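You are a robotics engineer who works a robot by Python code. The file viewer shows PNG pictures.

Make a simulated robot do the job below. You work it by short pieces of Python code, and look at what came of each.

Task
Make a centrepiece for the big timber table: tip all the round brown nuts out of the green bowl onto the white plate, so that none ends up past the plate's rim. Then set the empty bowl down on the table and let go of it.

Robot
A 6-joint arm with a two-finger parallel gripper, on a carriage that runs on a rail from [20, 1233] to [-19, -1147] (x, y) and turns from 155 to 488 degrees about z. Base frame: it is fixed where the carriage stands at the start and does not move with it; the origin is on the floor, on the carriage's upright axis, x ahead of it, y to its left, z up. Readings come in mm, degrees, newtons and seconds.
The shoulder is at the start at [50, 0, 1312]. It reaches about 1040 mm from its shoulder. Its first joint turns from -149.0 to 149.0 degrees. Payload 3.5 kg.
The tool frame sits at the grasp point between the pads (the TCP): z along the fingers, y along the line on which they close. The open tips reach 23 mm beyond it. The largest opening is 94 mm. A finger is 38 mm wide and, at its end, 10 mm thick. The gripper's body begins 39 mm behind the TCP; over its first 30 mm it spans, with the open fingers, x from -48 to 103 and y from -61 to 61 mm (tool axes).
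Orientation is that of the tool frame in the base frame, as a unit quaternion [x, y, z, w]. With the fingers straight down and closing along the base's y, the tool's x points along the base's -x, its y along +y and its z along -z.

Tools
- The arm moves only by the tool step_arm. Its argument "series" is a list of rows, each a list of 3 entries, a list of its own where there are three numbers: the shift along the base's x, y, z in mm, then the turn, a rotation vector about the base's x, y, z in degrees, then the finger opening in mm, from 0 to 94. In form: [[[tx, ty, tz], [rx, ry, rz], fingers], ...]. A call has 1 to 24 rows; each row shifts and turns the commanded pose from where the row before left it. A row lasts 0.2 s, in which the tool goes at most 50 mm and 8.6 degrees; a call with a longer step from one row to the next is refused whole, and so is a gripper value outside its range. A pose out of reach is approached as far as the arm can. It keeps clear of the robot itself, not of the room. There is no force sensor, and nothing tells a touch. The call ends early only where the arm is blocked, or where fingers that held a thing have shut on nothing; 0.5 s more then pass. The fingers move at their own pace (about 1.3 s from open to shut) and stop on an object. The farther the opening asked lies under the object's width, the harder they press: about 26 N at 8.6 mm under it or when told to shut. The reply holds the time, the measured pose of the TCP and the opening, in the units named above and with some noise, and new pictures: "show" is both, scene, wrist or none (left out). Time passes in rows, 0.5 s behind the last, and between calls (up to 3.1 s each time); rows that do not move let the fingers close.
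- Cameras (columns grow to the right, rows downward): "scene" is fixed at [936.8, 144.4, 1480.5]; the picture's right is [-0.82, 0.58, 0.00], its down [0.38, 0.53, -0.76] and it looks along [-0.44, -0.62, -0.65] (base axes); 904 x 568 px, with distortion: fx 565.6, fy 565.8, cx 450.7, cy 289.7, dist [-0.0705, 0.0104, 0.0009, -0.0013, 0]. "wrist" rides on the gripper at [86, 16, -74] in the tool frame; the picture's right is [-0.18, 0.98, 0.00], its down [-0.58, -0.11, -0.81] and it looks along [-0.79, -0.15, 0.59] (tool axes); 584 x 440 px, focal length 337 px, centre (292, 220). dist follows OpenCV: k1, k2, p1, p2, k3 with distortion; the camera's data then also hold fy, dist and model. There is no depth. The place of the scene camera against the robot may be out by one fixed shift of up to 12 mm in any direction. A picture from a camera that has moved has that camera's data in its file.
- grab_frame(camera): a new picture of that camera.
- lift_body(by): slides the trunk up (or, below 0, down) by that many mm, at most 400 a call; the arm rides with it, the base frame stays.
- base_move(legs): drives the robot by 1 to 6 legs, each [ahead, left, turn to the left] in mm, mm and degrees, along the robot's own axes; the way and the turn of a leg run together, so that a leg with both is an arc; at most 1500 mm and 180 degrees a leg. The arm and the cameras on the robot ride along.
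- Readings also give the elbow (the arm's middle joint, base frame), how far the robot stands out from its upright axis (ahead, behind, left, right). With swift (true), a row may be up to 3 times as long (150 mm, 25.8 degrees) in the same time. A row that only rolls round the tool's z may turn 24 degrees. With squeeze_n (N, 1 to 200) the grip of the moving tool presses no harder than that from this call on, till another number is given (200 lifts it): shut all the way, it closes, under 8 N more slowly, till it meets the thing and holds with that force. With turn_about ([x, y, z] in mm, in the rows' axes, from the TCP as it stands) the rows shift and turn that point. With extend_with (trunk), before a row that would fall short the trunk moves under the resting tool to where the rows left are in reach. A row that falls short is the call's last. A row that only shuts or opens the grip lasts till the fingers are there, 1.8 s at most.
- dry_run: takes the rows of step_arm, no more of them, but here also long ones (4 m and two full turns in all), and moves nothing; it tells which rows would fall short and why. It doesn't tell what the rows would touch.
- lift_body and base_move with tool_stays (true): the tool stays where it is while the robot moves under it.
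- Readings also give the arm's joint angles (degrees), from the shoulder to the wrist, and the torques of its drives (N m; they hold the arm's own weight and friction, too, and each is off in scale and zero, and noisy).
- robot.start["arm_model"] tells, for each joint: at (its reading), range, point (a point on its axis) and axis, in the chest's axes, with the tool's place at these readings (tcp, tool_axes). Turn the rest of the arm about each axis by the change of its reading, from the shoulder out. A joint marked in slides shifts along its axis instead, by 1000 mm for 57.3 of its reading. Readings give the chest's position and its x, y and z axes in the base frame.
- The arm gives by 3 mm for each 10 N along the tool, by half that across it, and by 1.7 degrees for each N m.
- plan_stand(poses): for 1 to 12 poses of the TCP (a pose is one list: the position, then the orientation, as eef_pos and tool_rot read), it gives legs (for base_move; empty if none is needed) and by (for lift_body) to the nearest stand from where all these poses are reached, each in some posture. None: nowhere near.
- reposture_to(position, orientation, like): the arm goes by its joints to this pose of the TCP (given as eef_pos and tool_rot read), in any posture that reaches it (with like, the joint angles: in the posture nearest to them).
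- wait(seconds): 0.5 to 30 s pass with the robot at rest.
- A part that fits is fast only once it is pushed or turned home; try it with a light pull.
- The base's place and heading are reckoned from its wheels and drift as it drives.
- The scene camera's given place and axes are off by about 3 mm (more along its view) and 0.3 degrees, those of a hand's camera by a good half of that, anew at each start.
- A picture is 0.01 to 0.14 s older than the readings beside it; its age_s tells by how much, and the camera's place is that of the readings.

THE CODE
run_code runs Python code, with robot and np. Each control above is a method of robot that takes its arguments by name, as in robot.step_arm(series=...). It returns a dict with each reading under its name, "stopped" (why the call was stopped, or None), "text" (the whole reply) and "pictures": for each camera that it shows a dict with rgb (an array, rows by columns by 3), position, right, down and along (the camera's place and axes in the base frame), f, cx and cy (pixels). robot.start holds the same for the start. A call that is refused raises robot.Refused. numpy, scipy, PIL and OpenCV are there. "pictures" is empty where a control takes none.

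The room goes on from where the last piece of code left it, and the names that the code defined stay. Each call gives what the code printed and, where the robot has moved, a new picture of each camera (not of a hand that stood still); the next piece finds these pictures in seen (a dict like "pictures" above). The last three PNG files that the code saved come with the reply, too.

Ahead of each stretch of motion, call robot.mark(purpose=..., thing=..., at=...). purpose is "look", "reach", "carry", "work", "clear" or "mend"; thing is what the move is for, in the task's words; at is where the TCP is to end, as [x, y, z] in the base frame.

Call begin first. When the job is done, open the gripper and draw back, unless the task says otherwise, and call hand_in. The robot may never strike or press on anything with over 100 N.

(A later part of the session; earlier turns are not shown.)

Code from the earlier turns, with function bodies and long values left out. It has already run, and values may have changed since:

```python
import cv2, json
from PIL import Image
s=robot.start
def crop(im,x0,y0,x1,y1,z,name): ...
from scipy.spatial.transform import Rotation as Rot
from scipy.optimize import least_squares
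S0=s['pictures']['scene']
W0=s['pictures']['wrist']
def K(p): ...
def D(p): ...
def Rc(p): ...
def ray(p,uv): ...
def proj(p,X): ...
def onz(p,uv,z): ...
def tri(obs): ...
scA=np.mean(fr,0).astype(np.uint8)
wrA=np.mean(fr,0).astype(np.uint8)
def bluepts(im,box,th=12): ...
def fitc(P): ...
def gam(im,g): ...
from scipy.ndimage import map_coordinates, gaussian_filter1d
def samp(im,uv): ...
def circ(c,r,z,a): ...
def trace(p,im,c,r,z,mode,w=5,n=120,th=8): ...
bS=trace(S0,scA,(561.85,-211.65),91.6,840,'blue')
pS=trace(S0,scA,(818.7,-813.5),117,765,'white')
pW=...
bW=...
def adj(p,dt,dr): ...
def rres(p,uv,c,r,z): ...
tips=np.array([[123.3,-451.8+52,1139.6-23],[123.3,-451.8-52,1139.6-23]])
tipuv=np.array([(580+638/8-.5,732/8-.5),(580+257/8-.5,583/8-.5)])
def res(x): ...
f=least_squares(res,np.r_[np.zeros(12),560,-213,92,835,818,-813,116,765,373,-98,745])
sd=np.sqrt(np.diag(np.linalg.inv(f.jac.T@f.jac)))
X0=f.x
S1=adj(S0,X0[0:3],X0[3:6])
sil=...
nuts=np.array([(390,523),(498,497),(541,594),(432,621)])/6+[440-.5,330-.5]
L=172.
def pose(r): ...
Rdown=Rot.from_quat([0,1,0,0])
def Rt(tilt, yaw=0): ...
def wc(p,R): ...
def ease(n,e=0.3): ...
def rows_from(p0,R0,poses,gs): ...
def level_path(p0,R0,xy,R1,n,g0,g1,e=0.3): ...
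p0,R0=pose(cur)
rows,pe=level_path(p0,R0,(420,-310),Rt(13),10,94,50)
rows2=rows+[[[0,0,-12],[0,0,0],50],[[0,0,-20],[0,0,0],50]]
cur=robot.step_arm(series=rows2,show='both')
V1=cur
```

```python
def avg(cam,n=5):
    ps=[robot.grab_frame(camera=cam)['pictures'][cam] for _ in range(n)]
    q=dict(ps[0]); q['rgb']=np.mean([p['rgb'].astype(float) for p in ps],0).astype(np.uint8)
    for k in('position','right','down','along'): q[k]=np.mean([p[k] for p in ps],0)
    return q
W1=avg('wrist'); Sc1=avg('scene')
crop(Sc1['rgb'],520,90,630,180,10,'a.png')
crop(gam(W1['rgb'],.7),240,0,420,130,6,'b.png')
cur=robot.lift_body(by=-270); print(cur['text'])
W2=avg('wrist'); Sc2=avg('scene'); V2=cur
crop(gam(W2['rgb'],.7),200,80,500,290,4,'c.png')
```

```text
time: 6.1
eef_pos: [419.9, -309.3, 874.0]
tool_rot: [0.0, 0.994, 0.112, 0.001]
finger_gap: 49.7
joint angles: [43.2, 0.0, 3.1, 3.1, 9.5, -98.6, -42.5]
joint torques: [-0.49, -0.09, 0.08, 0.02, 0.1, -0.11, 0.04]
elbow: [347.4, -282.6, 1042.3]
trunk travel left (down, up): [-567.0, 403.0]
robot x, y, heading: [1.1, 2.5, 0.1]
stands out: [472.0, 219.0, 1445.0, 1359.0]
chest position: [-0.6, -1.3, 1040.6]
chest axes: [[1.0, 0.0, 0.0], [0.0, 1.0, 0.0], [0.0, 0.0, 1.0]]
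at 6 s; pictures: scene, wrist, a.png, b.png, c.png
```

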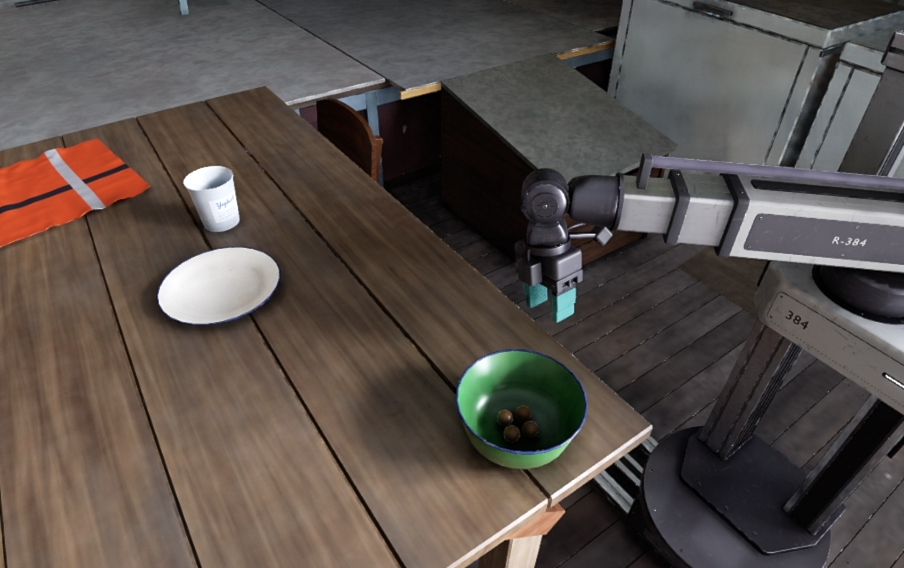

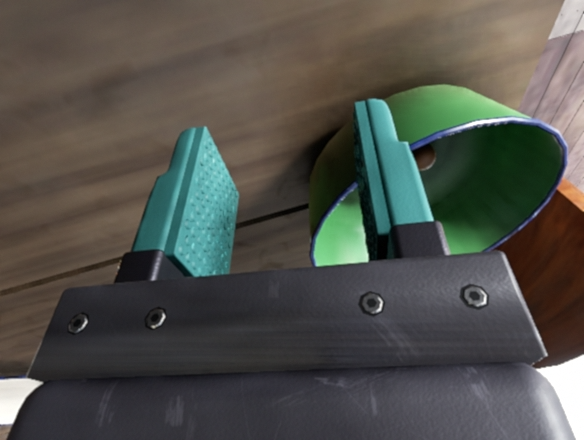

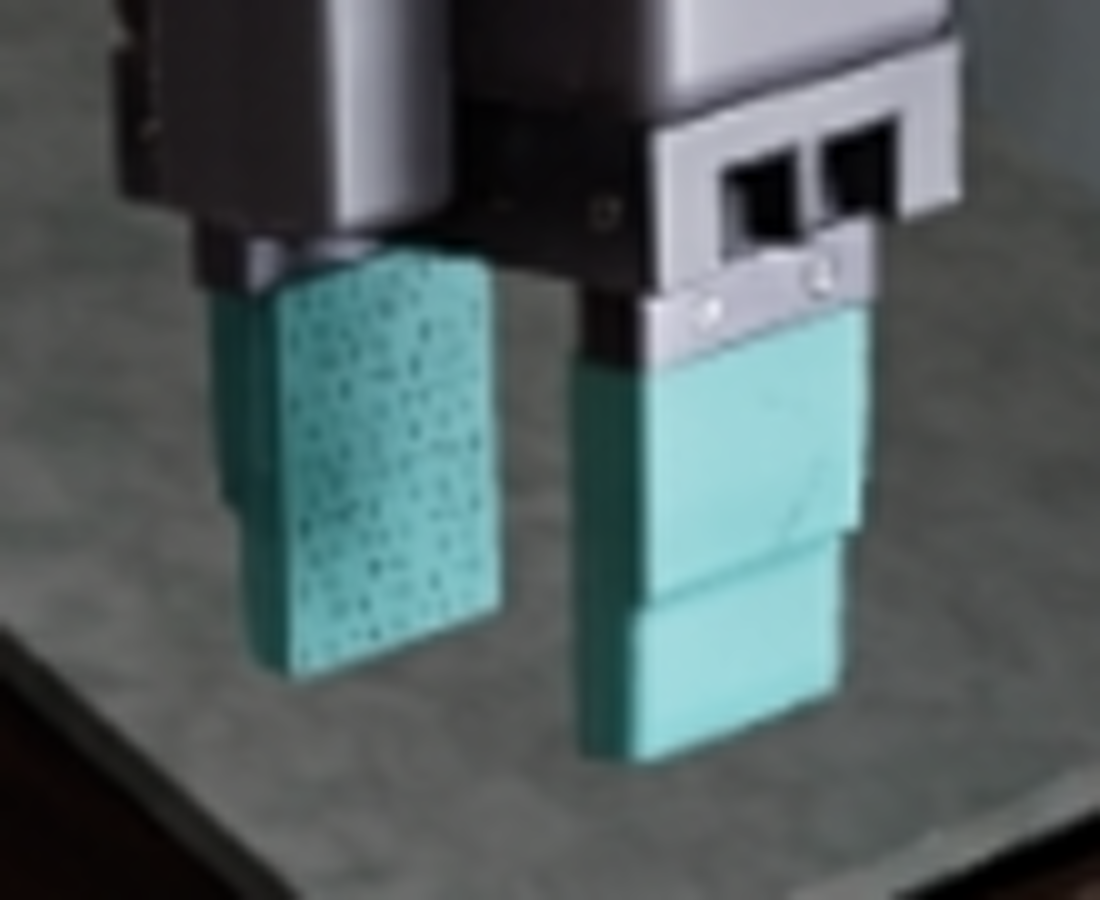

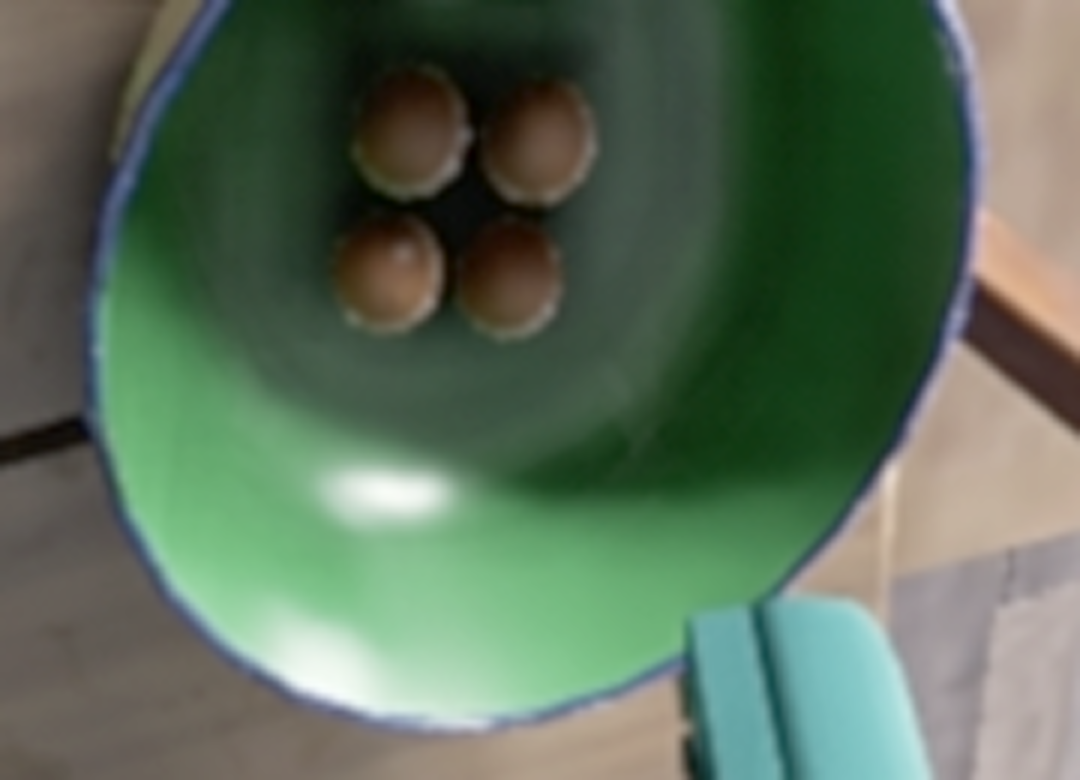

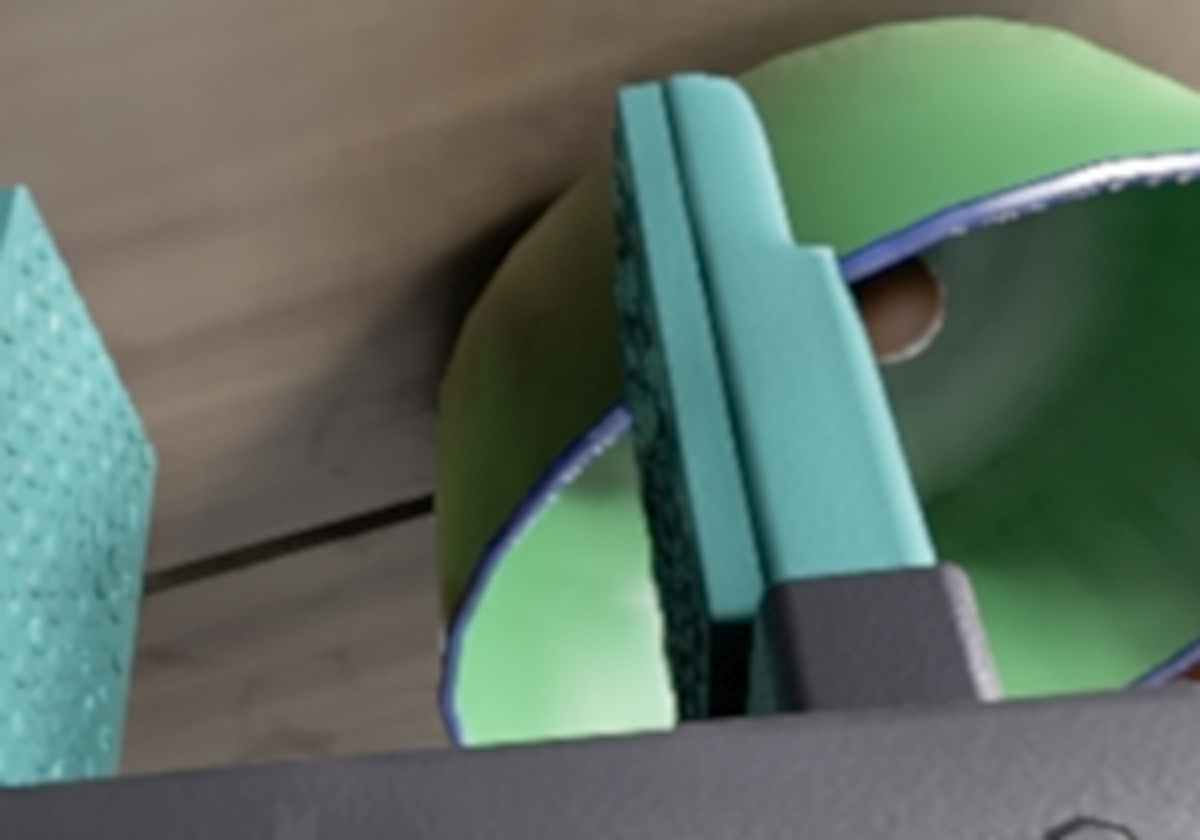

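```python
W0a=dict(W0); W0a['rgb']=wrA
bW1=trace(W1,W1['rgb'],X0[12:14],X0[14],X0[15],'blue',w=6,th=8); bW2=trace(W2,W2['rgb'],X0[12:14],X0[14],X0[15],'blue',w=9,th=16)
pW1=trace(W1,W1['rgb'],X0[16:18],X0[18],X0[19],'white',w=5)
pW1=pW1[~((pW1[:,1]>280)&(pW1[:,0]>55))]
print(len(bW1),len(bW2),len(pW1))
def darkline(im,a,b,n=12,w=5):
    a=np.array(a,float);b=np.array(b,float);d=(b-a)/np.linalg.norm(b-a);N=np.array([-d[1],d[0]]);t=np.arange(-w,w+.01,.25);o=[]
    for u in np.linspace(0,1,n):
        c=a+(b-a)*u; g=samp(im,c+t[:,None]*N).mean(1); q=np.clip(np.median(g)-g,0,None); q=np.clip(q-q.max()*.4,0,None); o.append(c+N*(q*t).sum()/q.sum())
    return np.array(o)
gS=darkline(scA,(335,254),(450,388)); gW0=darkline(wrA,(200,206),(405,184)); gW1=darkline(W1['rgb'],(5,142),(248,73)); gW2=darkline(W2['rgb'],(240,225),(305,206))
nW1=np.array([(388,273),(510,277),(538,143),(410,133)])/6+[240-.5,-.5]
nS=nuts[[0,3,2,1]]
p1,R1=pose(V1)
tp1=p1+R1.apply([[-19,-24.85,23],[19,-24.85,23],[-19,34.85,23],[19,34.85,23]]); tuv1=np.array([(290,682),(503,606),(635,766),(842,688)])/10+[520-.5,90-.5]
def lres(p,uv,x0,sl,z):
    P=onz(p,uv,z); Q=np.c_[x0+sl*(P[:,1]+400),P[:,1],P[:,2]]; U=proj(p,Q);T=proj(p,Q+[sl,1,0])-U;T/=np.linalg.norm(T,axis=1,keepdims=True)
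    return (uv-U)[:,0]*T[:,1]-(uv-U)[:,1]*T[:,0]
def res(x):
    S=adj(S0,x[0:3],x[3:6]); A,B,C=[adj(w,x[6:9]@Rc(w),x[9:12]) for w in (W0,W1,W2)]
    bw=(x[12:14],x[14],x[15]); pl=(x[16:18],x[18],x[19]); N=np.c_[x[26:34].reshape(4,2),np.full(4,x[34])]
    return np.r_[x[0:3]/7,x[3:6]/.25,x[6:9]/1.5,x[9:12]/.2,
      rres(S,bS,*bw)/1.5,rres(A,bW,*bw)/1,rres(B,bW1,*bw)/1.5,rres(C,bW2,*bw)/2,
      rres(S,pS,*pl)/1.5,rres(A,pW,*pl)/.7,rres(B,pW1,*pl)/1.5,
      np.concatenate([lres(p,g,*x[23:26]) for p,g in((S,gS),(A,gW0),(B,gW1),(C,gW2))])/1,
      (proj(S,N)-nS).ravel()/.7,(proj(B,N)-nW1).ravel()/.7,
      (proj(S,x[20:23])[0]-(650.7,424.0))/.7,(proj(A,x[20:23])[0]-(559,73.7))/.7,(proj(S,tips)-tipuv).ravel()/1,(proj(S,tp1)-tuv1).ravel()/1]
f=least_squares(res,np.r_[X0,565,0,742,onz(S1,nS,760)[:,:2].ravel(),760],loss='soft_l1')
sd=np.sqrt(np.diag(np.linalg.inv(f.jac.T@f.jac)))
print(f.x);print(sd);print(f.cost, f.fun[-32:]); X1=f.x
S1=adj(S0,X1[0:3],X1[3:6])
def Wc(w): return adj(w,X1[6:9]@Rc(w),X1[9:12])
sil2=np.array([(440,620),(437,560),(436,480),(440,390),(470,310),(520,240),(580,180),(760,68),(850,35),(960,15),(1060,33),(1130,65),(1195,95)])/4+[200-.5,80-.5]
for z in range(742,822,5):
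    P=onz(Wc(W2),sil2,z); d=np.linalg.norm(P[:,:2]-X1[12:14],axis=1)
    P=onz(S1,sil,z); d2=np.linalg.norm(P[:,:2]-X1[12:14],axis=1); print(z,d.min().round(1),d.argmin(),d2.min().round(1))
im=cv2.resize(gam(W2['rgb'],.7),None,fx=2,fy=2,interpolation=cv2.INTER_CUBIC)
for u in proj(Wc(W2),circ(X1[12:14],X1[14],X1[15],np.linspace(0,6.28,80))): cv2.circle(im,tuple(int(a) for a in (u+.5)*2),1,(255,0,0),-1)
Image.fromarray(im).save('a.png')
c=np.clip((W1['rgb'].astype(float)-130)*2.5,0,255).astype(np.uint8); crop(c,0,200,140,300,8,'b.png'); crop(W1['rgb'],0,200,140,300,8,'c.png')
```

```text
76 70 75
[  -4.09   -1.79  -15.14   -0.09   -0.16    0.26    1.02   -1.42   -0.62    0.18    0.16   -0.19  553.17 -214.34   92.36  823.63  814.75 -798.66  115.17
  760.73  378.    -98.53  746.63  583.98    0.02  742.63  562.07 -233.09  571.72 -204.86  544.66 -195.33  534.44 -223.5   761.75]
[2.64 2.29 2.48 0.15 0.14 0.12 1.59 1.56 0.91 0.07 0.1  0.07 1.62 1.4  0.25 1.36 2.2  1.84 0.43 1.95 2.   1.73 1.8  1.71 0.   1.53 1.84 1.63 1.85 1.66 1.83
 1.65 1.81 1.61 1.63]
21.760351152967623 [-0.13  0.31 -0.07 -0.41 -0.26 -0.35 -0.17  0.25 -0.17 -0.2   0.34  0.08  0.36 -0.06 -0.1  -0.19  0.15  0.02 -0.1   0.04 -0.48 -0.09  0.03 -0.44  0.87  0.05
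  0.34  0.19 -0.02  0.5   0.43  0.19]
742 61.2 6 65.9
747 65.4 6 69.0
752 69.5 7 72.0
757 73.6 7 75.1
762 77.7 7 78.1
767 79.9 2 79.7
772 80.8 2 80.9
777 82.2 2 82.2
782 83.9 2 83.6
787 84.8 12 84.7
792 85.8 1 85.8
797 87.2 1 87.1
802 88.1 0 88.4
807 89.1 0 89.9
812 90.6 0 91.5
817 92.7 0 93.3
at 6 s; pictures: a.png, b.png, c.png
```

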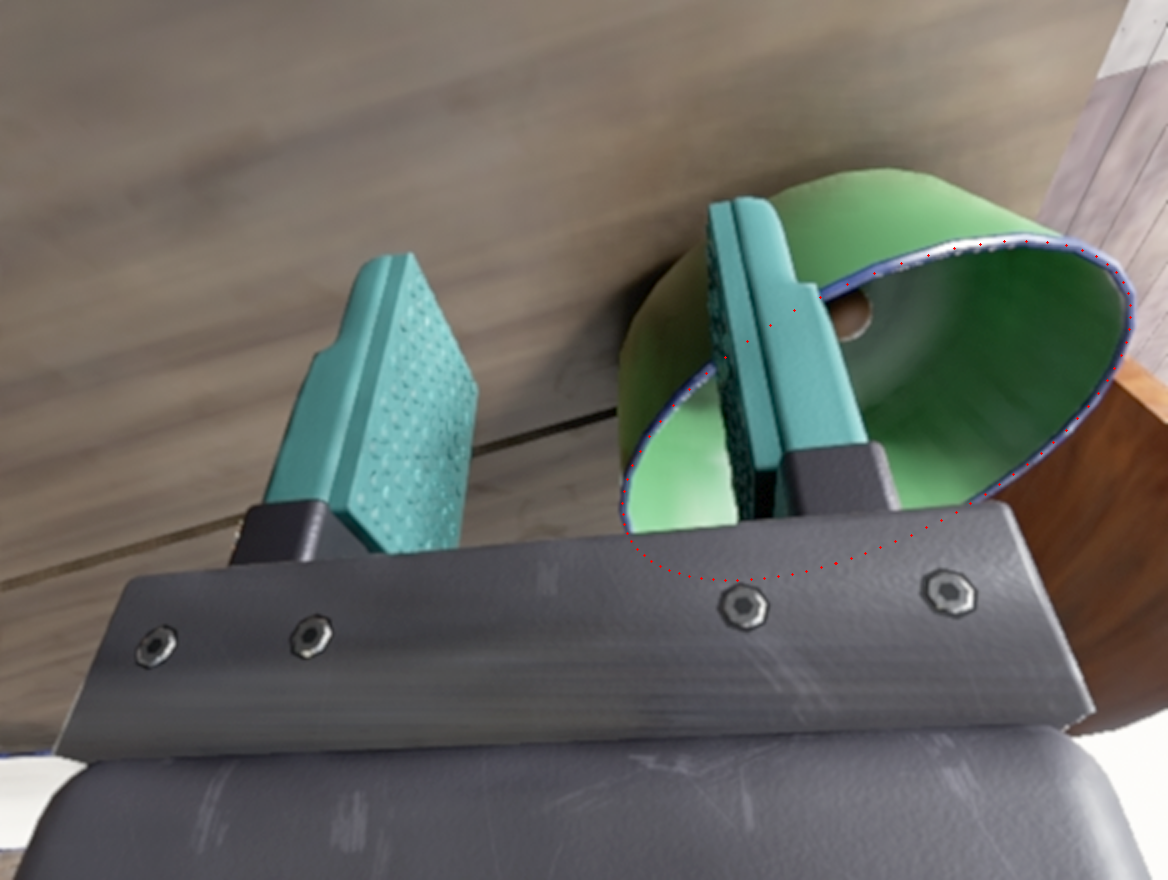

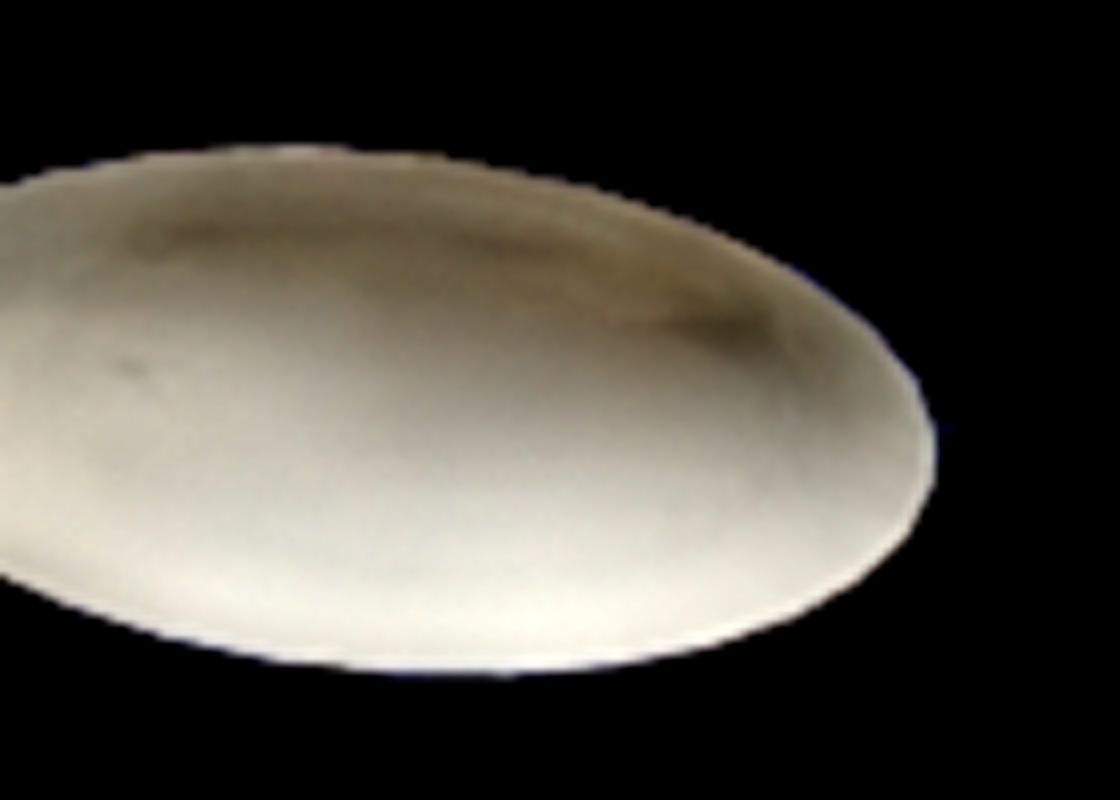

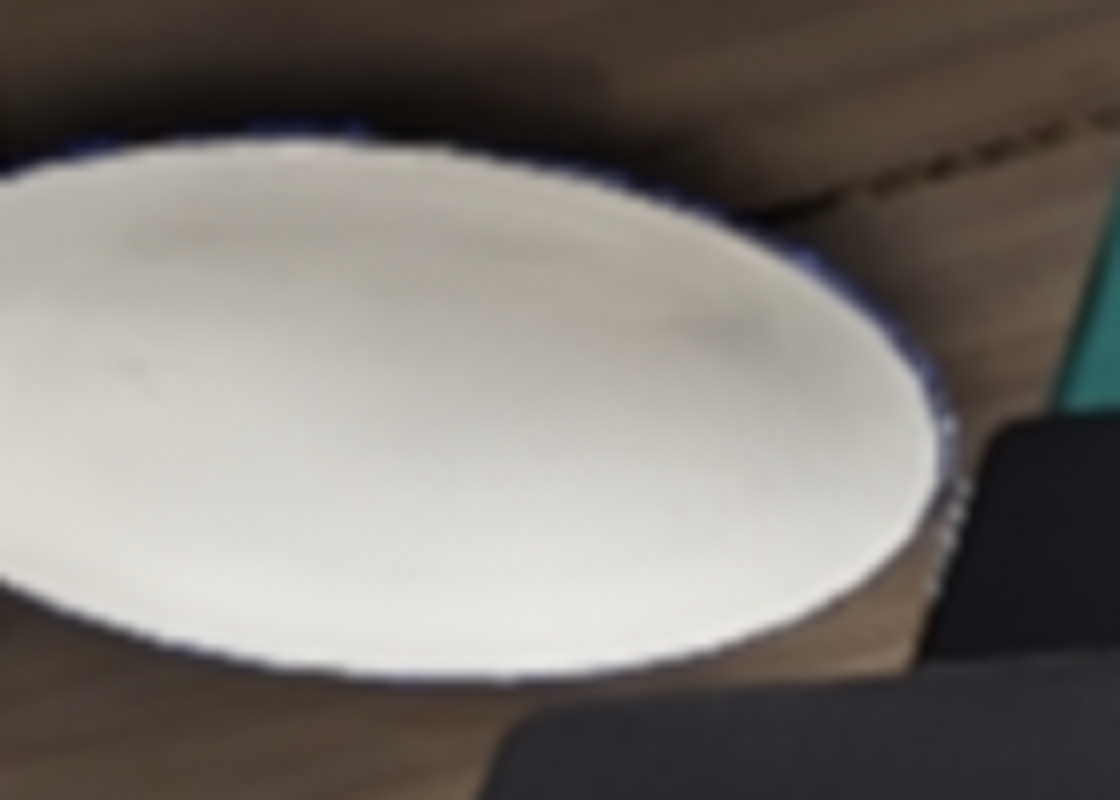

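```python
p0,R0=pose(cur); R0=Rt(13)
rows,pe=level_path(p0,R0,(553.2,-300.8),Rt(13.5),6,50,50)
cur=robot.step_arm(series=rows,show='both'); print(cur['text']); V3=cur
p,R=pose(cur)
if np.linalg.norm(p[:2]-[553.2,-300.8])<3 and 'out of reach' not in cur['text']:
    cur=robot.lift_body(by=float(803.5-p[2])); print(cur['text'])
```

```text
time: 7.9
eef_pos: [554.1, -301.8, 874.0]
tool_rot: [0.0, 0.993, 0.115, 0.003]
finger_gap: 49.7
joint angles: [34.1, 0.0, 6.0, 6.0, 11.1, -97.1, -33.4]
joint torques: [0.19, -0.09, -0.36, -0.19, 0.29, -0.08, -0.01]
elbow: [467.7, -284.3, 1043.2]
joints allow a turn about the tool's z of: [200.0, -130.0]
trunk travel left (down, up): [-567.0, 403.0]
robot x, y, heading: [1.1, 2.5, 0.1]
stands out: [605.0, 218.0, 1445.0, 1359.0]
chest position: [-0.6, -1.3, 1041.0]
chest axes: [[1.0, 0.0, 0.0], [0.0, 1.0, 0.0], [0.0, 0.0, 1.0]]
time: 9.2
eef_pos: [554.5, -300.8, 804.2]
tool_rot: [0.0, 0.993, 0.117, 0.001]
finger_gap: 49.7
joint angles: [34.2, 0.0, 6.0, 6.0, 11.4, -97.4, -33.5]
joint torques: [-0.18, -0.08, 0.12, 0.06, 0.16, -0.12, 0.01]
elbow: [473.0, -286.5, 971.5]
trunk travel left (down, up): [-496.0, 474.0]
robot x, y, heading: [1.1, 2.5, 0.1]
stands out: [605.0, 218.0, 1445.0, 1359.0]
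chest position: [-0.7, 0.4, 971.8]
chest axes: [[1.0, 0.0, 0.0], [0.0, 1.0, 0.0], [0.0, 0.0, 1.0]]
at 9 s; pictures: scene, wrist
```

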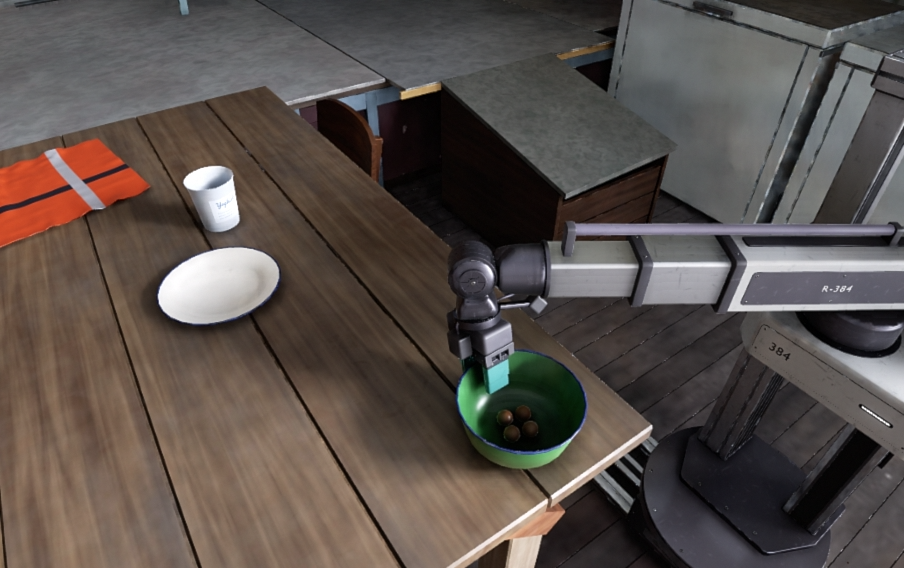

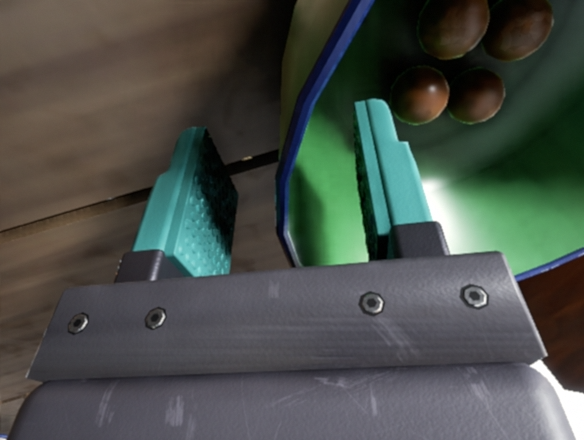

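```python
W4=avg('wrist'); Sc4=avg('scene'); V4=cur
def overlay(p,im,pts,z,name,box=None,g=.7):
    x0,y0,x1,y1=box or (0,0,im.shape[1],im.shape[0])
    o=cv2.resize(gam(im[y0:y1,x0:x1],g),None,fx=z,fy=z,interpolation=cv2.INTER_CUBIC)
    pts=np.array(pts); pts=pts[(pts-p['position'])@p['along']>10]
    for u in proj(p,pts):
        if np.abs(u).max()<3000: cv2.circle(o,tuple(int(a) for a in (u+.5-[x0,y0])*z),2,(255,0,0),-1)
    Image.fromarray(o).save(name)
A=np.linspace(0,2*np.pi,72,endpoint=False)
overlay(Wc(W4),W4['rgb'],np.r_[circ(X1[12:14],X1[14],X1[15],A),np.c_[X1[26:34].reshape(4,2),np.full(4,X1[34])]],3,'a.png',(200,0,584,300))
P=onz(Wc(W4),[(307,95),(282,178),(282,230),(298,266)],X1[15])[:,:2]-X1[12:14]
print(P,np.degrees(np.arctan2(P[:,1],P[:,0])),np.linalg.norm(P,axis=1))
```

```text
[[-51.04 -76.73]
 [-32.41 -85.67]
 [-13.2  -89.94]
 [  8.36 -89.28]] [-123.63 -110.72  -98.35  -84.65] [92.16 91.6  90.9  89.67]
at 9 s; pictures: a.png
```

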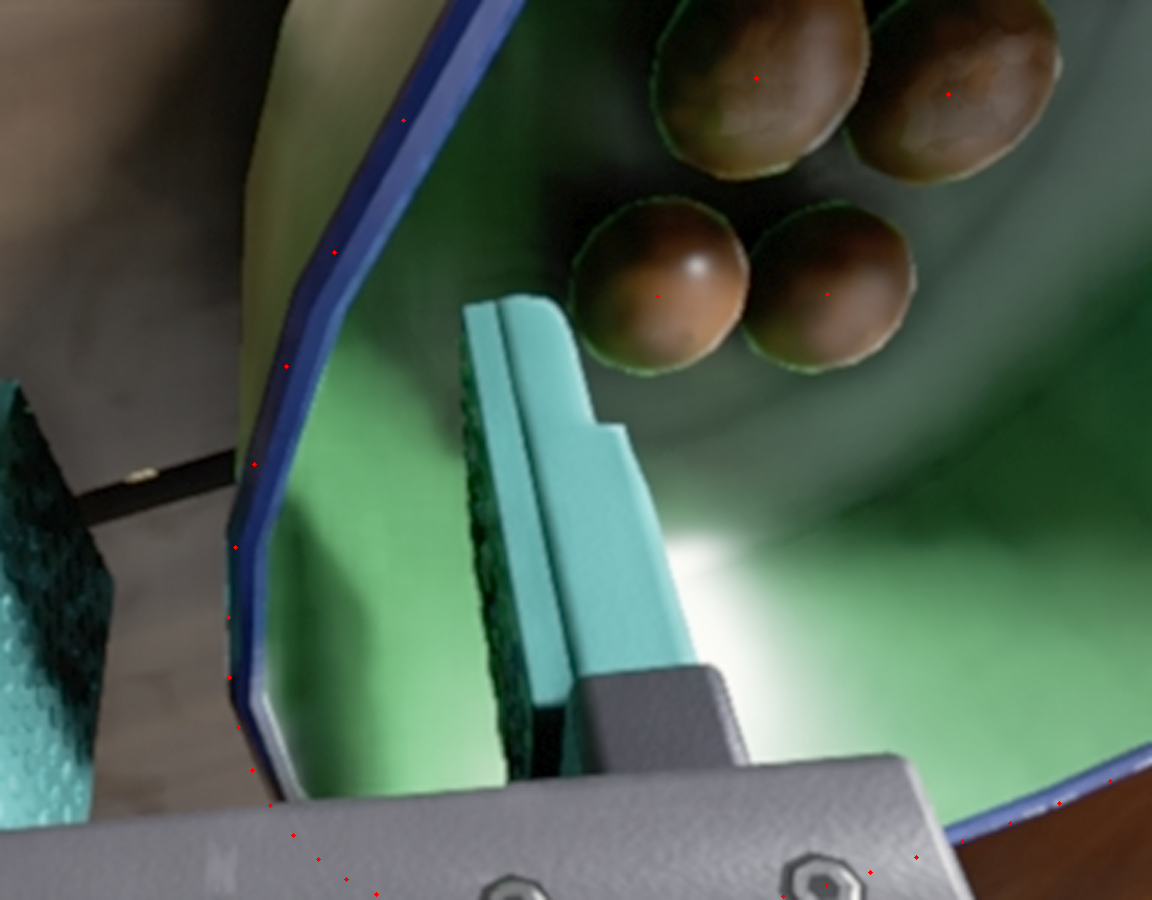

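```python
cur=robot.step_arm(series=[[[0,0,0],[0,0,0],0]],show='both'); print(cur['text']); V5=cur
W5=avg('wrist'); Sc5=avg('scene')
```

```text
time: 10.4
eef_pos: [554.5, -300.8, 804.1]
tool_rot: [-0.001, 0.993, 0.116, 0.002]
finger_gap: 8.9
joint angles: [34.1, 0.0, 6.0, 6.0, 11.2, -97.3, -33.4]
joint torques: [-0.48, -0.09, -0.41, -0.45, 0.25, -0.21, 0.02]
elbow: [470.6, -286.3, 971.4]
joints allow a turn about the tool's z of: [200.0, -130.0]
trunk travel left (down, up): [-496.0, 474.0]
robot x, y, heading: [1.1, 2.5, 0.1]
stands out: [605.0, 218.0, 1445.0, 1359.0]
chest position: [-0.8, 0.4, 971.8]
chest axes: [[1.0, 0.0, 0.0001], [0.0, 1.0, 0.0], [-0.0001, 0.0, 1.0]]
at 10 s; pictures: scene, wrist
```

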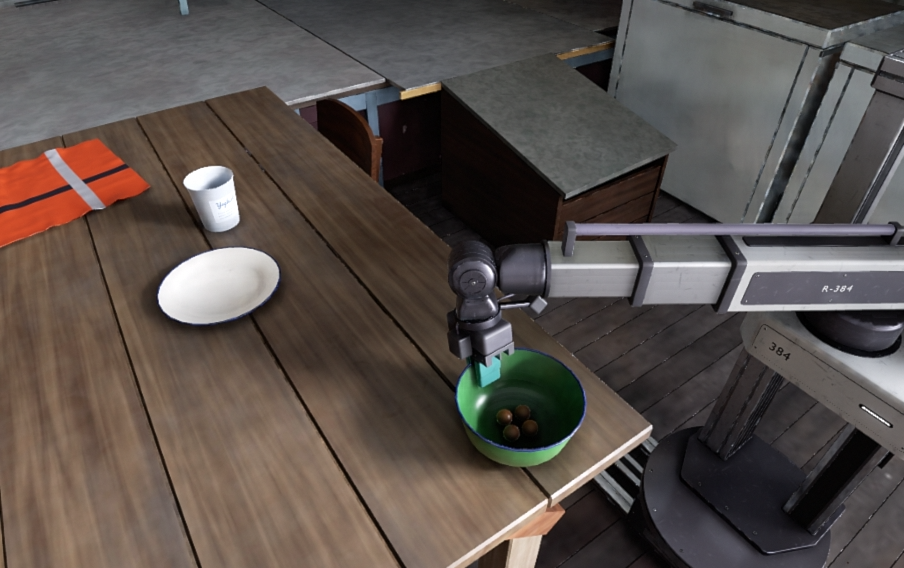

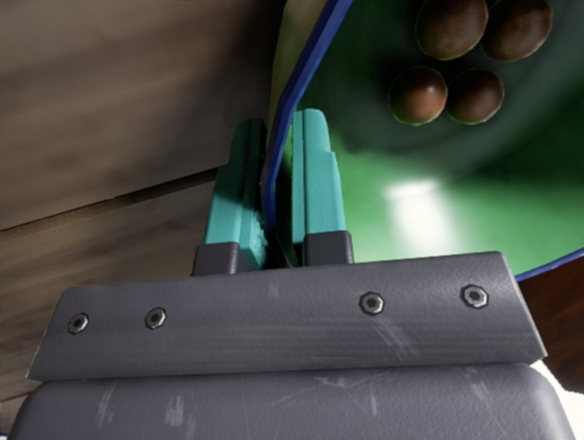

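```python
robot.mark(purpose='carry',thing='green bowl',at=[830,-850,910])
cur=robot.lift_body(by=110); print(cur['text']); V6=cur
W6=avg('wrist'); Sc6=avg('scene')
crop(gam(Sc6['rgb'],.7),435,270,625,440,6,'a.png')
```

```text
time: 12.3
eef_pos: [554.7, -301.1, 914.9]
tool_rot: [0.0, 0.993, 0.118, 0.001]
finger_gap: 8.9
joint angles: [34.2, 0.0, 6.0, 6.0, 11.3, -97.3, -33.5]
joint torques: [0.36, -0.09, -0.07, -0.11, 0.53, -0.38, 0.01]
elbow: [470.1, -285.2, 1082.8]
trunk travel left (down, up): [-606.0, 364.0]
robot x, y, heading: [1.1, 2.5, 0.1]
stands out: [605.0, 218.0, 1445.0, 1359.0]
chest position: [0.4, 1.1, 1081.6]
chest axes: [[1.0, 0.0, -0.0002], [0.0, 1.0, 0.0001], [0.0002, -0.0001, 1.0]]
at 12 s; pictures: scene, wrist, a.png
```

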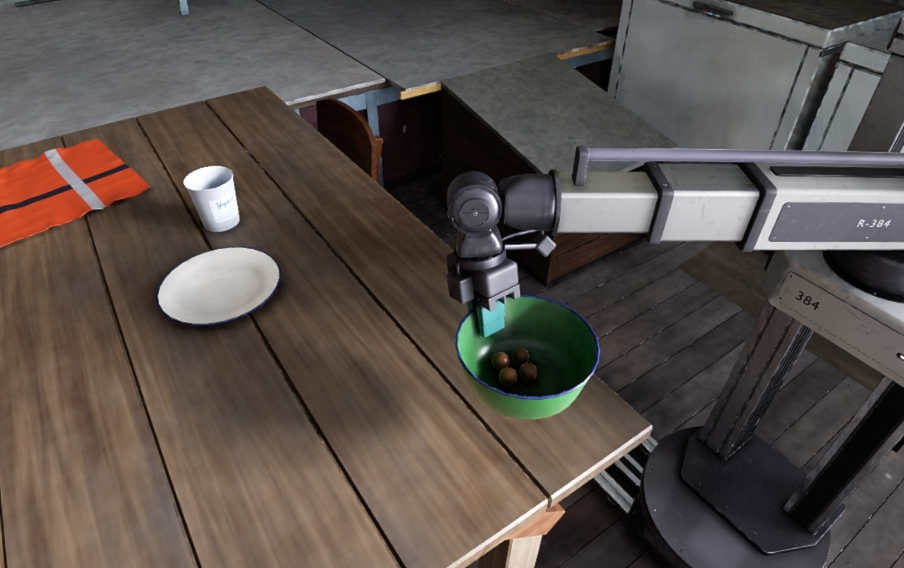

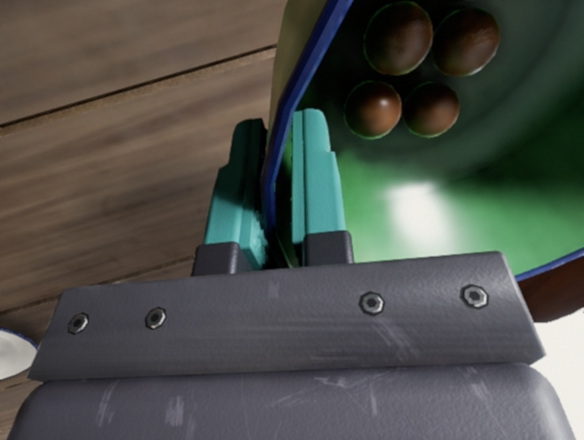

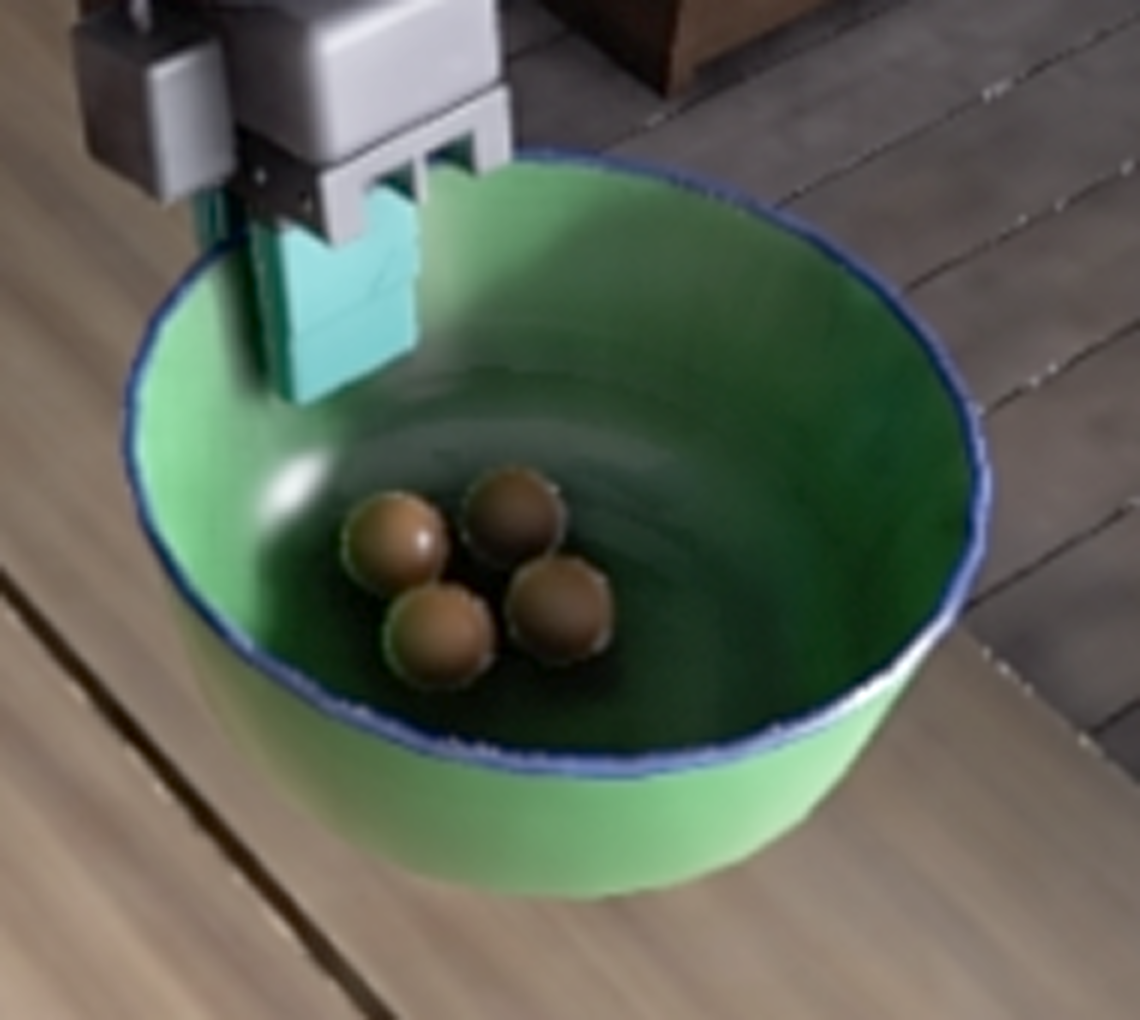

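```python
RB=X1[14]
def ring(c,R,r=RB,dz=0,a=A): return c+R.apply(np.c_[r*np.cos(a),r*np.sin(a),np.full(len(a),dz)])
def local(p,c,R): # camera expressed in the bowl's frame
    q=dict(p); q['position']=R.inv().apply(p['position']-c); q['right'],q['down'],q['along']=R.inv().apply(Rc(p)); return q
def fitbowl(im,c0,R0,prior=(10,10,10,5,5),w=5):
    c,R=np.array(c0,float),R0
    for it in range(2):
        uv=trace(local(S1,c,R),im,(0,0),RB,0,'blue',w=w if it==0 else 3)
        def rs(x):
            return np.r_[rres(local(S1,c0+x[:3],R0*Rot.from_rotvec(np.radians([x[3],x[4],0]))),uv,(0,0),RB,0)/.7,x/np.array(prior)]
        f=least_squares(rs,np.zeros(5),loss='soft_l1'); x=f.x
        c=c0+x[:3]; R=R0*Rot.from_rotvec(np.radians([x[3],x[4],0]))
    return c,R,x,len(uv),np.std(f.fun[:-5])*.7
c0=np.r_[X1[12:14],X1[15]]
for im,dz in((scA,0),(Sc5['rgb'],0),(Sc6['rgb'],110)):
    c,Rb,x,n,sd_=fitbowl(im,c0+[0,0,dz],Rot.identity(),prior=(5,5,2,5,5)); print(c,x,n,sd_)
p6=np.array([554.5,-300.9,914.4]); R6=Rt(13.45)
cT=R6.inv().apply(c-p6); RT=R6.inv()*Rb; print(cT)
overlay(Wc(W6),W6['rgb'],ring(c,Rb),3,'a.png',(200,0,584,300))
cur=robot.base_move(legs=[[-7,-420,0]]); print(cur['text']); V7=cur
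W7=avg('wrist'); Sc7=avg('scene')
```

```text
[ 553.54 -213.92  824.13] [ 0.37  0.42  0.5   0.58 -0.03] 113 0.17967155027244744
[ 552.41 -217.33  824.44] [-0.76 -2.99  0.81  0.59  0.  ] 112 0.24151685318672628
[ 552.39 -217.72  933.97] [-0.78 -3.38  0.34  0.42  0.17] 113 0.4177237710300585
[ 2.11 85.45  0.32]
time: 15.1
eef_pos: [547.4, -732.9, 913.8]
tool_rot: [-0.001, 0.993, 0.118, 0.001]
finger_gap: 8.9
joint angles: [34.2, 0.0, 6.0, 6.0, 11.3, -97.4, -33.5]
joint torques: [-0.1, -0.09, 0.02, 0.01, 0.46, -0.42, 0.03]
elbow: [464.9, -716.9, 1082.8]
trunk travel left (down, up): [-607.0, 363.0]
robot x, y, heading: [-6.5, -432.1, 0.1]
stands out: [606.0, 218.0, 1877.0, 927.0]
chest position: [-6.8, -432.5, 1081.0]
chest axes: [[1.0, 0.0014, -0.0003], [-0.0014, 1.0, 0.0], [0.0003, 0.0, 1.0]]
at 15 s; pictures: scene, wrist, a.png
```

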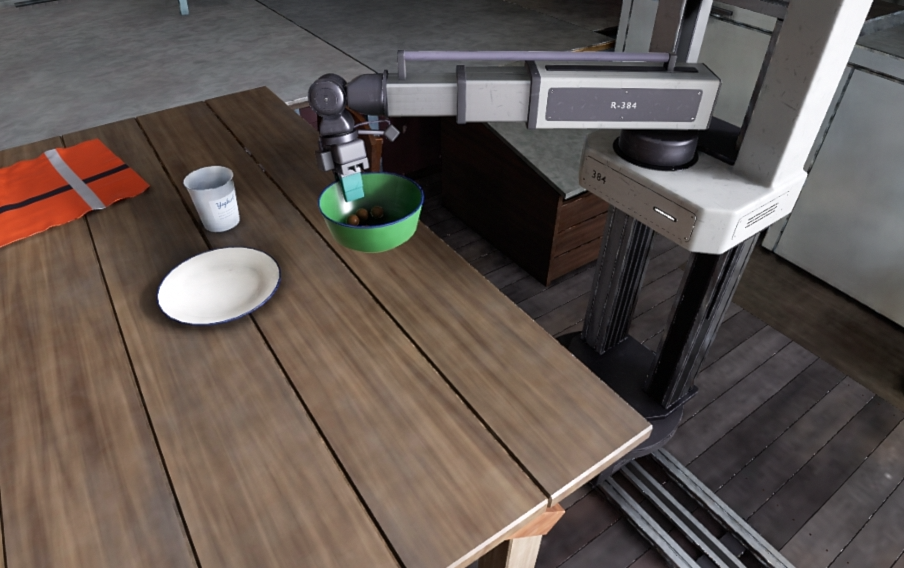

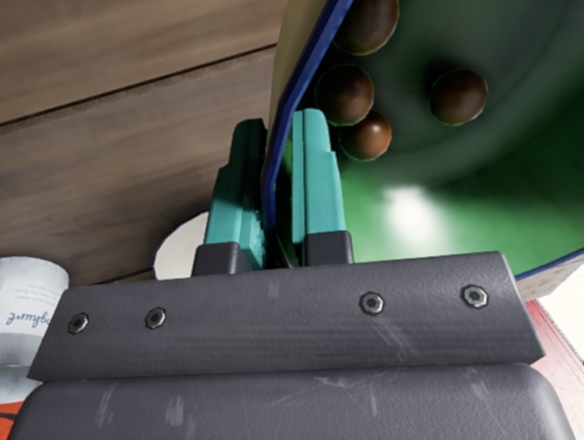

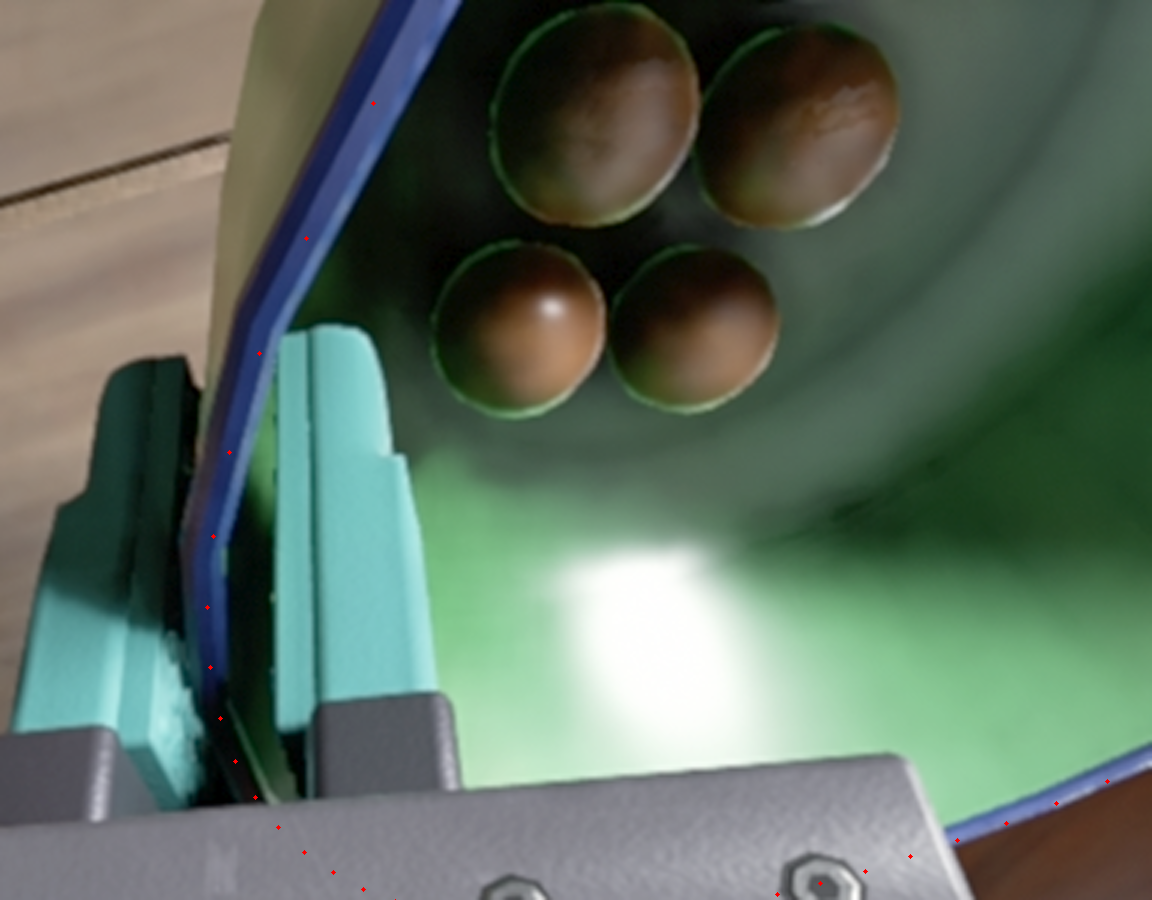

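```python
RT=R6.inv()*Rot.from_rotvec(np.radians([-.1,.15,0]))
def bowl(p,R): return p+R.apply(cT),R*RT
p,R=pose(cur); c,Rb=bowl(p,R)
print(c,fitbowl(Sc7['rgb'],c,Rb,prior=(10,10,1,1,1))[2:])
sp,e=tri([(S1,(229.8,269.8)),(Wc(W1),(15.5,245.25))]); print('speck',sp,e,np.linalg.norm(sp[:2]-X1[16:18]))
pW7=trace(Wc(W7),W7['rgb'],X1[16:18],X1[18],X1[19],'white',w=7); pW7=pW7[(pW7[:,0]<203)&(pW7[:,1]<275)]
print('plate res in wrist',rres(Wc(W7),pW7,X1[16:18],X1[18],X1[19]))
g7=darkline(W7['rgb'],(5,124),(270,47)); print(lres(Wc(W7),g7,*X1[23:26]))
prof=np.array([(94.3,1),(94.3,0),(87,-28),(79.7,-57),(77.7,-62),(69.5,-72),(63,-78.5)])
PC=X1[16:18].copy()
def surf(P):
    r=np.linalg.norm(P[:,:2]-PC,axis=1); return np.where(r<119,np.interp(r,[0,62,88,117],[750,750,757,763]),745.5)
def clear(p,R):
    c,Rb=bowl(p,R); P=np.concatenate([ring(c,Rb,r,dz) for r,dz in prof]); d=P[:,2]-surf(P); i=d.argmin()
    lip=c+Rb.apply([0,94.3,0]); return d[i].round(1),i//len(A),(lip-np.r_[PC,750]).round(1)
def at(th,lipy,H,lipx=0): # pose for bowl tilt th with lip at given offset from the plate centre
    R=Rt(13.45-th); p=np.array([0,0,H])+L*R.apply([0,0,1]); c,Rb=bowl(p,R); lip=c+Rb.apply([0,94.3,0])
    p[:2]+=PC+[lipx,lipy]-lip[:2]; return p,R
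for th in (20,40,55,65,68,70,72,74,76,78,80,83):
    p,R=at(th,0,1081.5); print(th,clear(p,R),wc(p,R),p)
```

```text
[ 545.1  -649.75  933.51] (array([0.01, 3.27, 0.54, 0.12, 0.19]), 103, np.float64(0.46986779755894786))
speck [ 780.59 -850.17  741.8 ] [array([0.06, 0.19]), array([-0.12,  0.12])] 61.805656945596255
plate res in wrist [3.3  3.46 3.48 3.17 2.97 3.21 3.33 3.09 2.78 2.78 2.94 2.8  2.43 2.02 2.25 2.17 1.69 1.13 1.   1.   0.94]
[-2.59 -2.7  -2.31 -2.36 -2.13 -2.15 -1.97 -1.81 -1.68 -1.71 -1.66 -1.48]
20 (np.float64(54.9), np.int64(6), array([  0. ,  -0. , 118.2])) [ 816.86 -952.45 1081.5 ] [ 816.86 -972.08  910.62]
40 (np.float64(35.2), np.int64(6), array([ 0. , -0. , 78.4])) [ 816.86 -870.21 1081.5 ] [ 816.86 -947.09  927.64]
55 (np.float64(43.8), np.int64(6), array([ 0. , -0. , 68.5])) [ 816.86 -802.27 1081.5 ] [ 816.86 -916.35  952.78]
65 (np.float64(60.4), np.int64(5), array([ 0. ,  0. , 71.9])) [ 816.86 -756.55 1081.5 ] [ 816.86 -891.25  974.54]
68 (np.float64(66.3), np.int64(4), array([ 0. ,  0. , 74.4])) [ 816.86 -743.02 1081.5 ] [ 816.86 -883.14  981.74]
70 (np.float64(70.5), np.int64(4), array([ 0. , -0. , 76.5])) [ 816.86 -734.08 1081.5 ] [ 816.86 -877.59  986.69]
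72 (np.float64(75.1), np.int64(4), array([ 0.,  0., 79.])) [ 816.86 -725.23 1081.5 ] [ 816.86 -871.96  991.76]
74 (np.float64(80.1), np.int64(4), array([ 0. ,  0. , 81.7])) [ 816.86 -716.46 1081.5 ] [ 816.86 -866.23  996.93]
76 (np.float64(84.7), np.int64(1), array([ 0. ,  0. , 84.7])) [ 816.86 -707.79 1081.5 ] [ 816.86 -860.42 1002.21]
78 (np.float64(88.0), np.int64(1), array([ 0.,  0., 88.])) [ 816.86 -699.23 1081.5 ] [ 816.86 -854.54 1007.59]
80 (np.float64(91.6), np.int64(1), array([ 0. ,  0. , 91.6])) [ 816.86 -690.79 1081.5 ] [ 816.86 -848.59 1013.05]
83 (np.float64(97.6), np.int64(1), array([ 0. ,  0. , 97.6])) [ 816.86 -678.39 1081.5 ] [ 816.86 -839.55 1021.4 ]
at 15 s; pictures: none, as the robot has not moved
```

```python
pW6=trace(Wc(W6),W6['rgb'],X1[16:18],X1[18],X1[19],'white',w=7); pW6=pW6[pW6[:,0]<28]
print(len(pW6),rres(Wc(W6),pW6,X1[16:18],X1[18],X1[19]))
pW2=trace(Wc(W2),W2['rgb'],X1[16:18],X1[18],X1[19],'white',w=7); pW2=pW2[(pW2[:,0]<25)&((pW2[:,1]<385)|(pW2[:,0]<8))]
print(len(pW2),rres(Wc(W2),pW2,X1[16:18],X1[18],X1[19]))
print(rres(Wc(W1),pW1,X1[16:18],X1[18],X1[19]),rres(Wc(W0),pW,X1[16:18],X1[18],X1[19]))
g6=darkline(W6['rgb'],(5,125),(270,48)); print(lres(Wc(W6),g6,*X1[23:26]))
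crop(gam(W7['rgb'],.7),0,20,300,320,4,'a.png')
crop(gam(W4['rgb'],.7),0,130,290,250,4,'b.png')
for w in (W1,W2,W4,W6,W7): print(w['position'],w['along'],w['f'])
rs=[robot.grab_frame(camera='wrist') for _ in range(3)]
print([r.get('eef_pos') for r in rs],[r['pictures']['wrist']['along']*100 for r in rs])
```

```text
17 [0.4  0.43 0.39 0.3  0.39 0.51 0.66 0.47 0.51 0.26 0.49 0.48 0.4  0.02 0.23 0.61 0.35]
6 [ 0.12  0.03 -0.25 -0.07  0.82  0.51]
[-0.31 -0.18 -0.23 -0.41 -0.34 -0.32 -0.16 -0.32 -0.33 -0.3  -0.31 -0.4  -0.51 -0.34 -0.25 -0.33 -0.53 -0.43 -0.23 -0.2  -0.55 -0.13 -0.03 -0.22 -0.38 -0.12
 -0.01 -0.3  -0.4  -0.23 -0.14 -0.21 -0.35 -0.18 -0.14 -0.14 -0.23 -0.18  0.04  0.08 -0.11 -0.14  0.12  0.06 -0.09 -0.22 -0.02  0.22 -0.01 -0.12 -0.06 -0.05
 -0.05  0.02  0.04  0.15  0.22  0.12  0.04  0.12 -0.07 -0.   -0.04 -0.1  -0.28  0.    0.05 -0.19 -0.32 -0.19  0.07 -0.28 -0.16 -0.12 -0.04] [-0.47 -0.45 -0.55 -0.44 -0.28 -0.33 -0.06  0.3   0.56  0.34  0.09]
[3.41 3.4  3.49 3.5  3.44 3.49 3.4  3.54 3.56 3.64 3.65 3.66]
[ 333.3 -310.4 1218.5] [ 0.79 -0.01 -0.61] 336.6
[ 333.  -309.4  948.3] [ 0.79 -0.01 -0.61] 336.6
[ 466.7 -301.3  878.3] [ 0.8  -0.01 -0.61] 336.6
[ 467.1 -303.1  989. ] [ 0.79 -0.01 -0.61] 336.6
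[ 461.2 -734.   989.7] [ 0.79 -0.   -0.61] 336.6
[None, None, None] [array([ 79.44,  -0.45, -60.75]), array([ 79.44,  -0.45, -60.75]), array([ 79.44,  -0.45, -60.75])]
at 15 s; pictures: a.png, b.png
```

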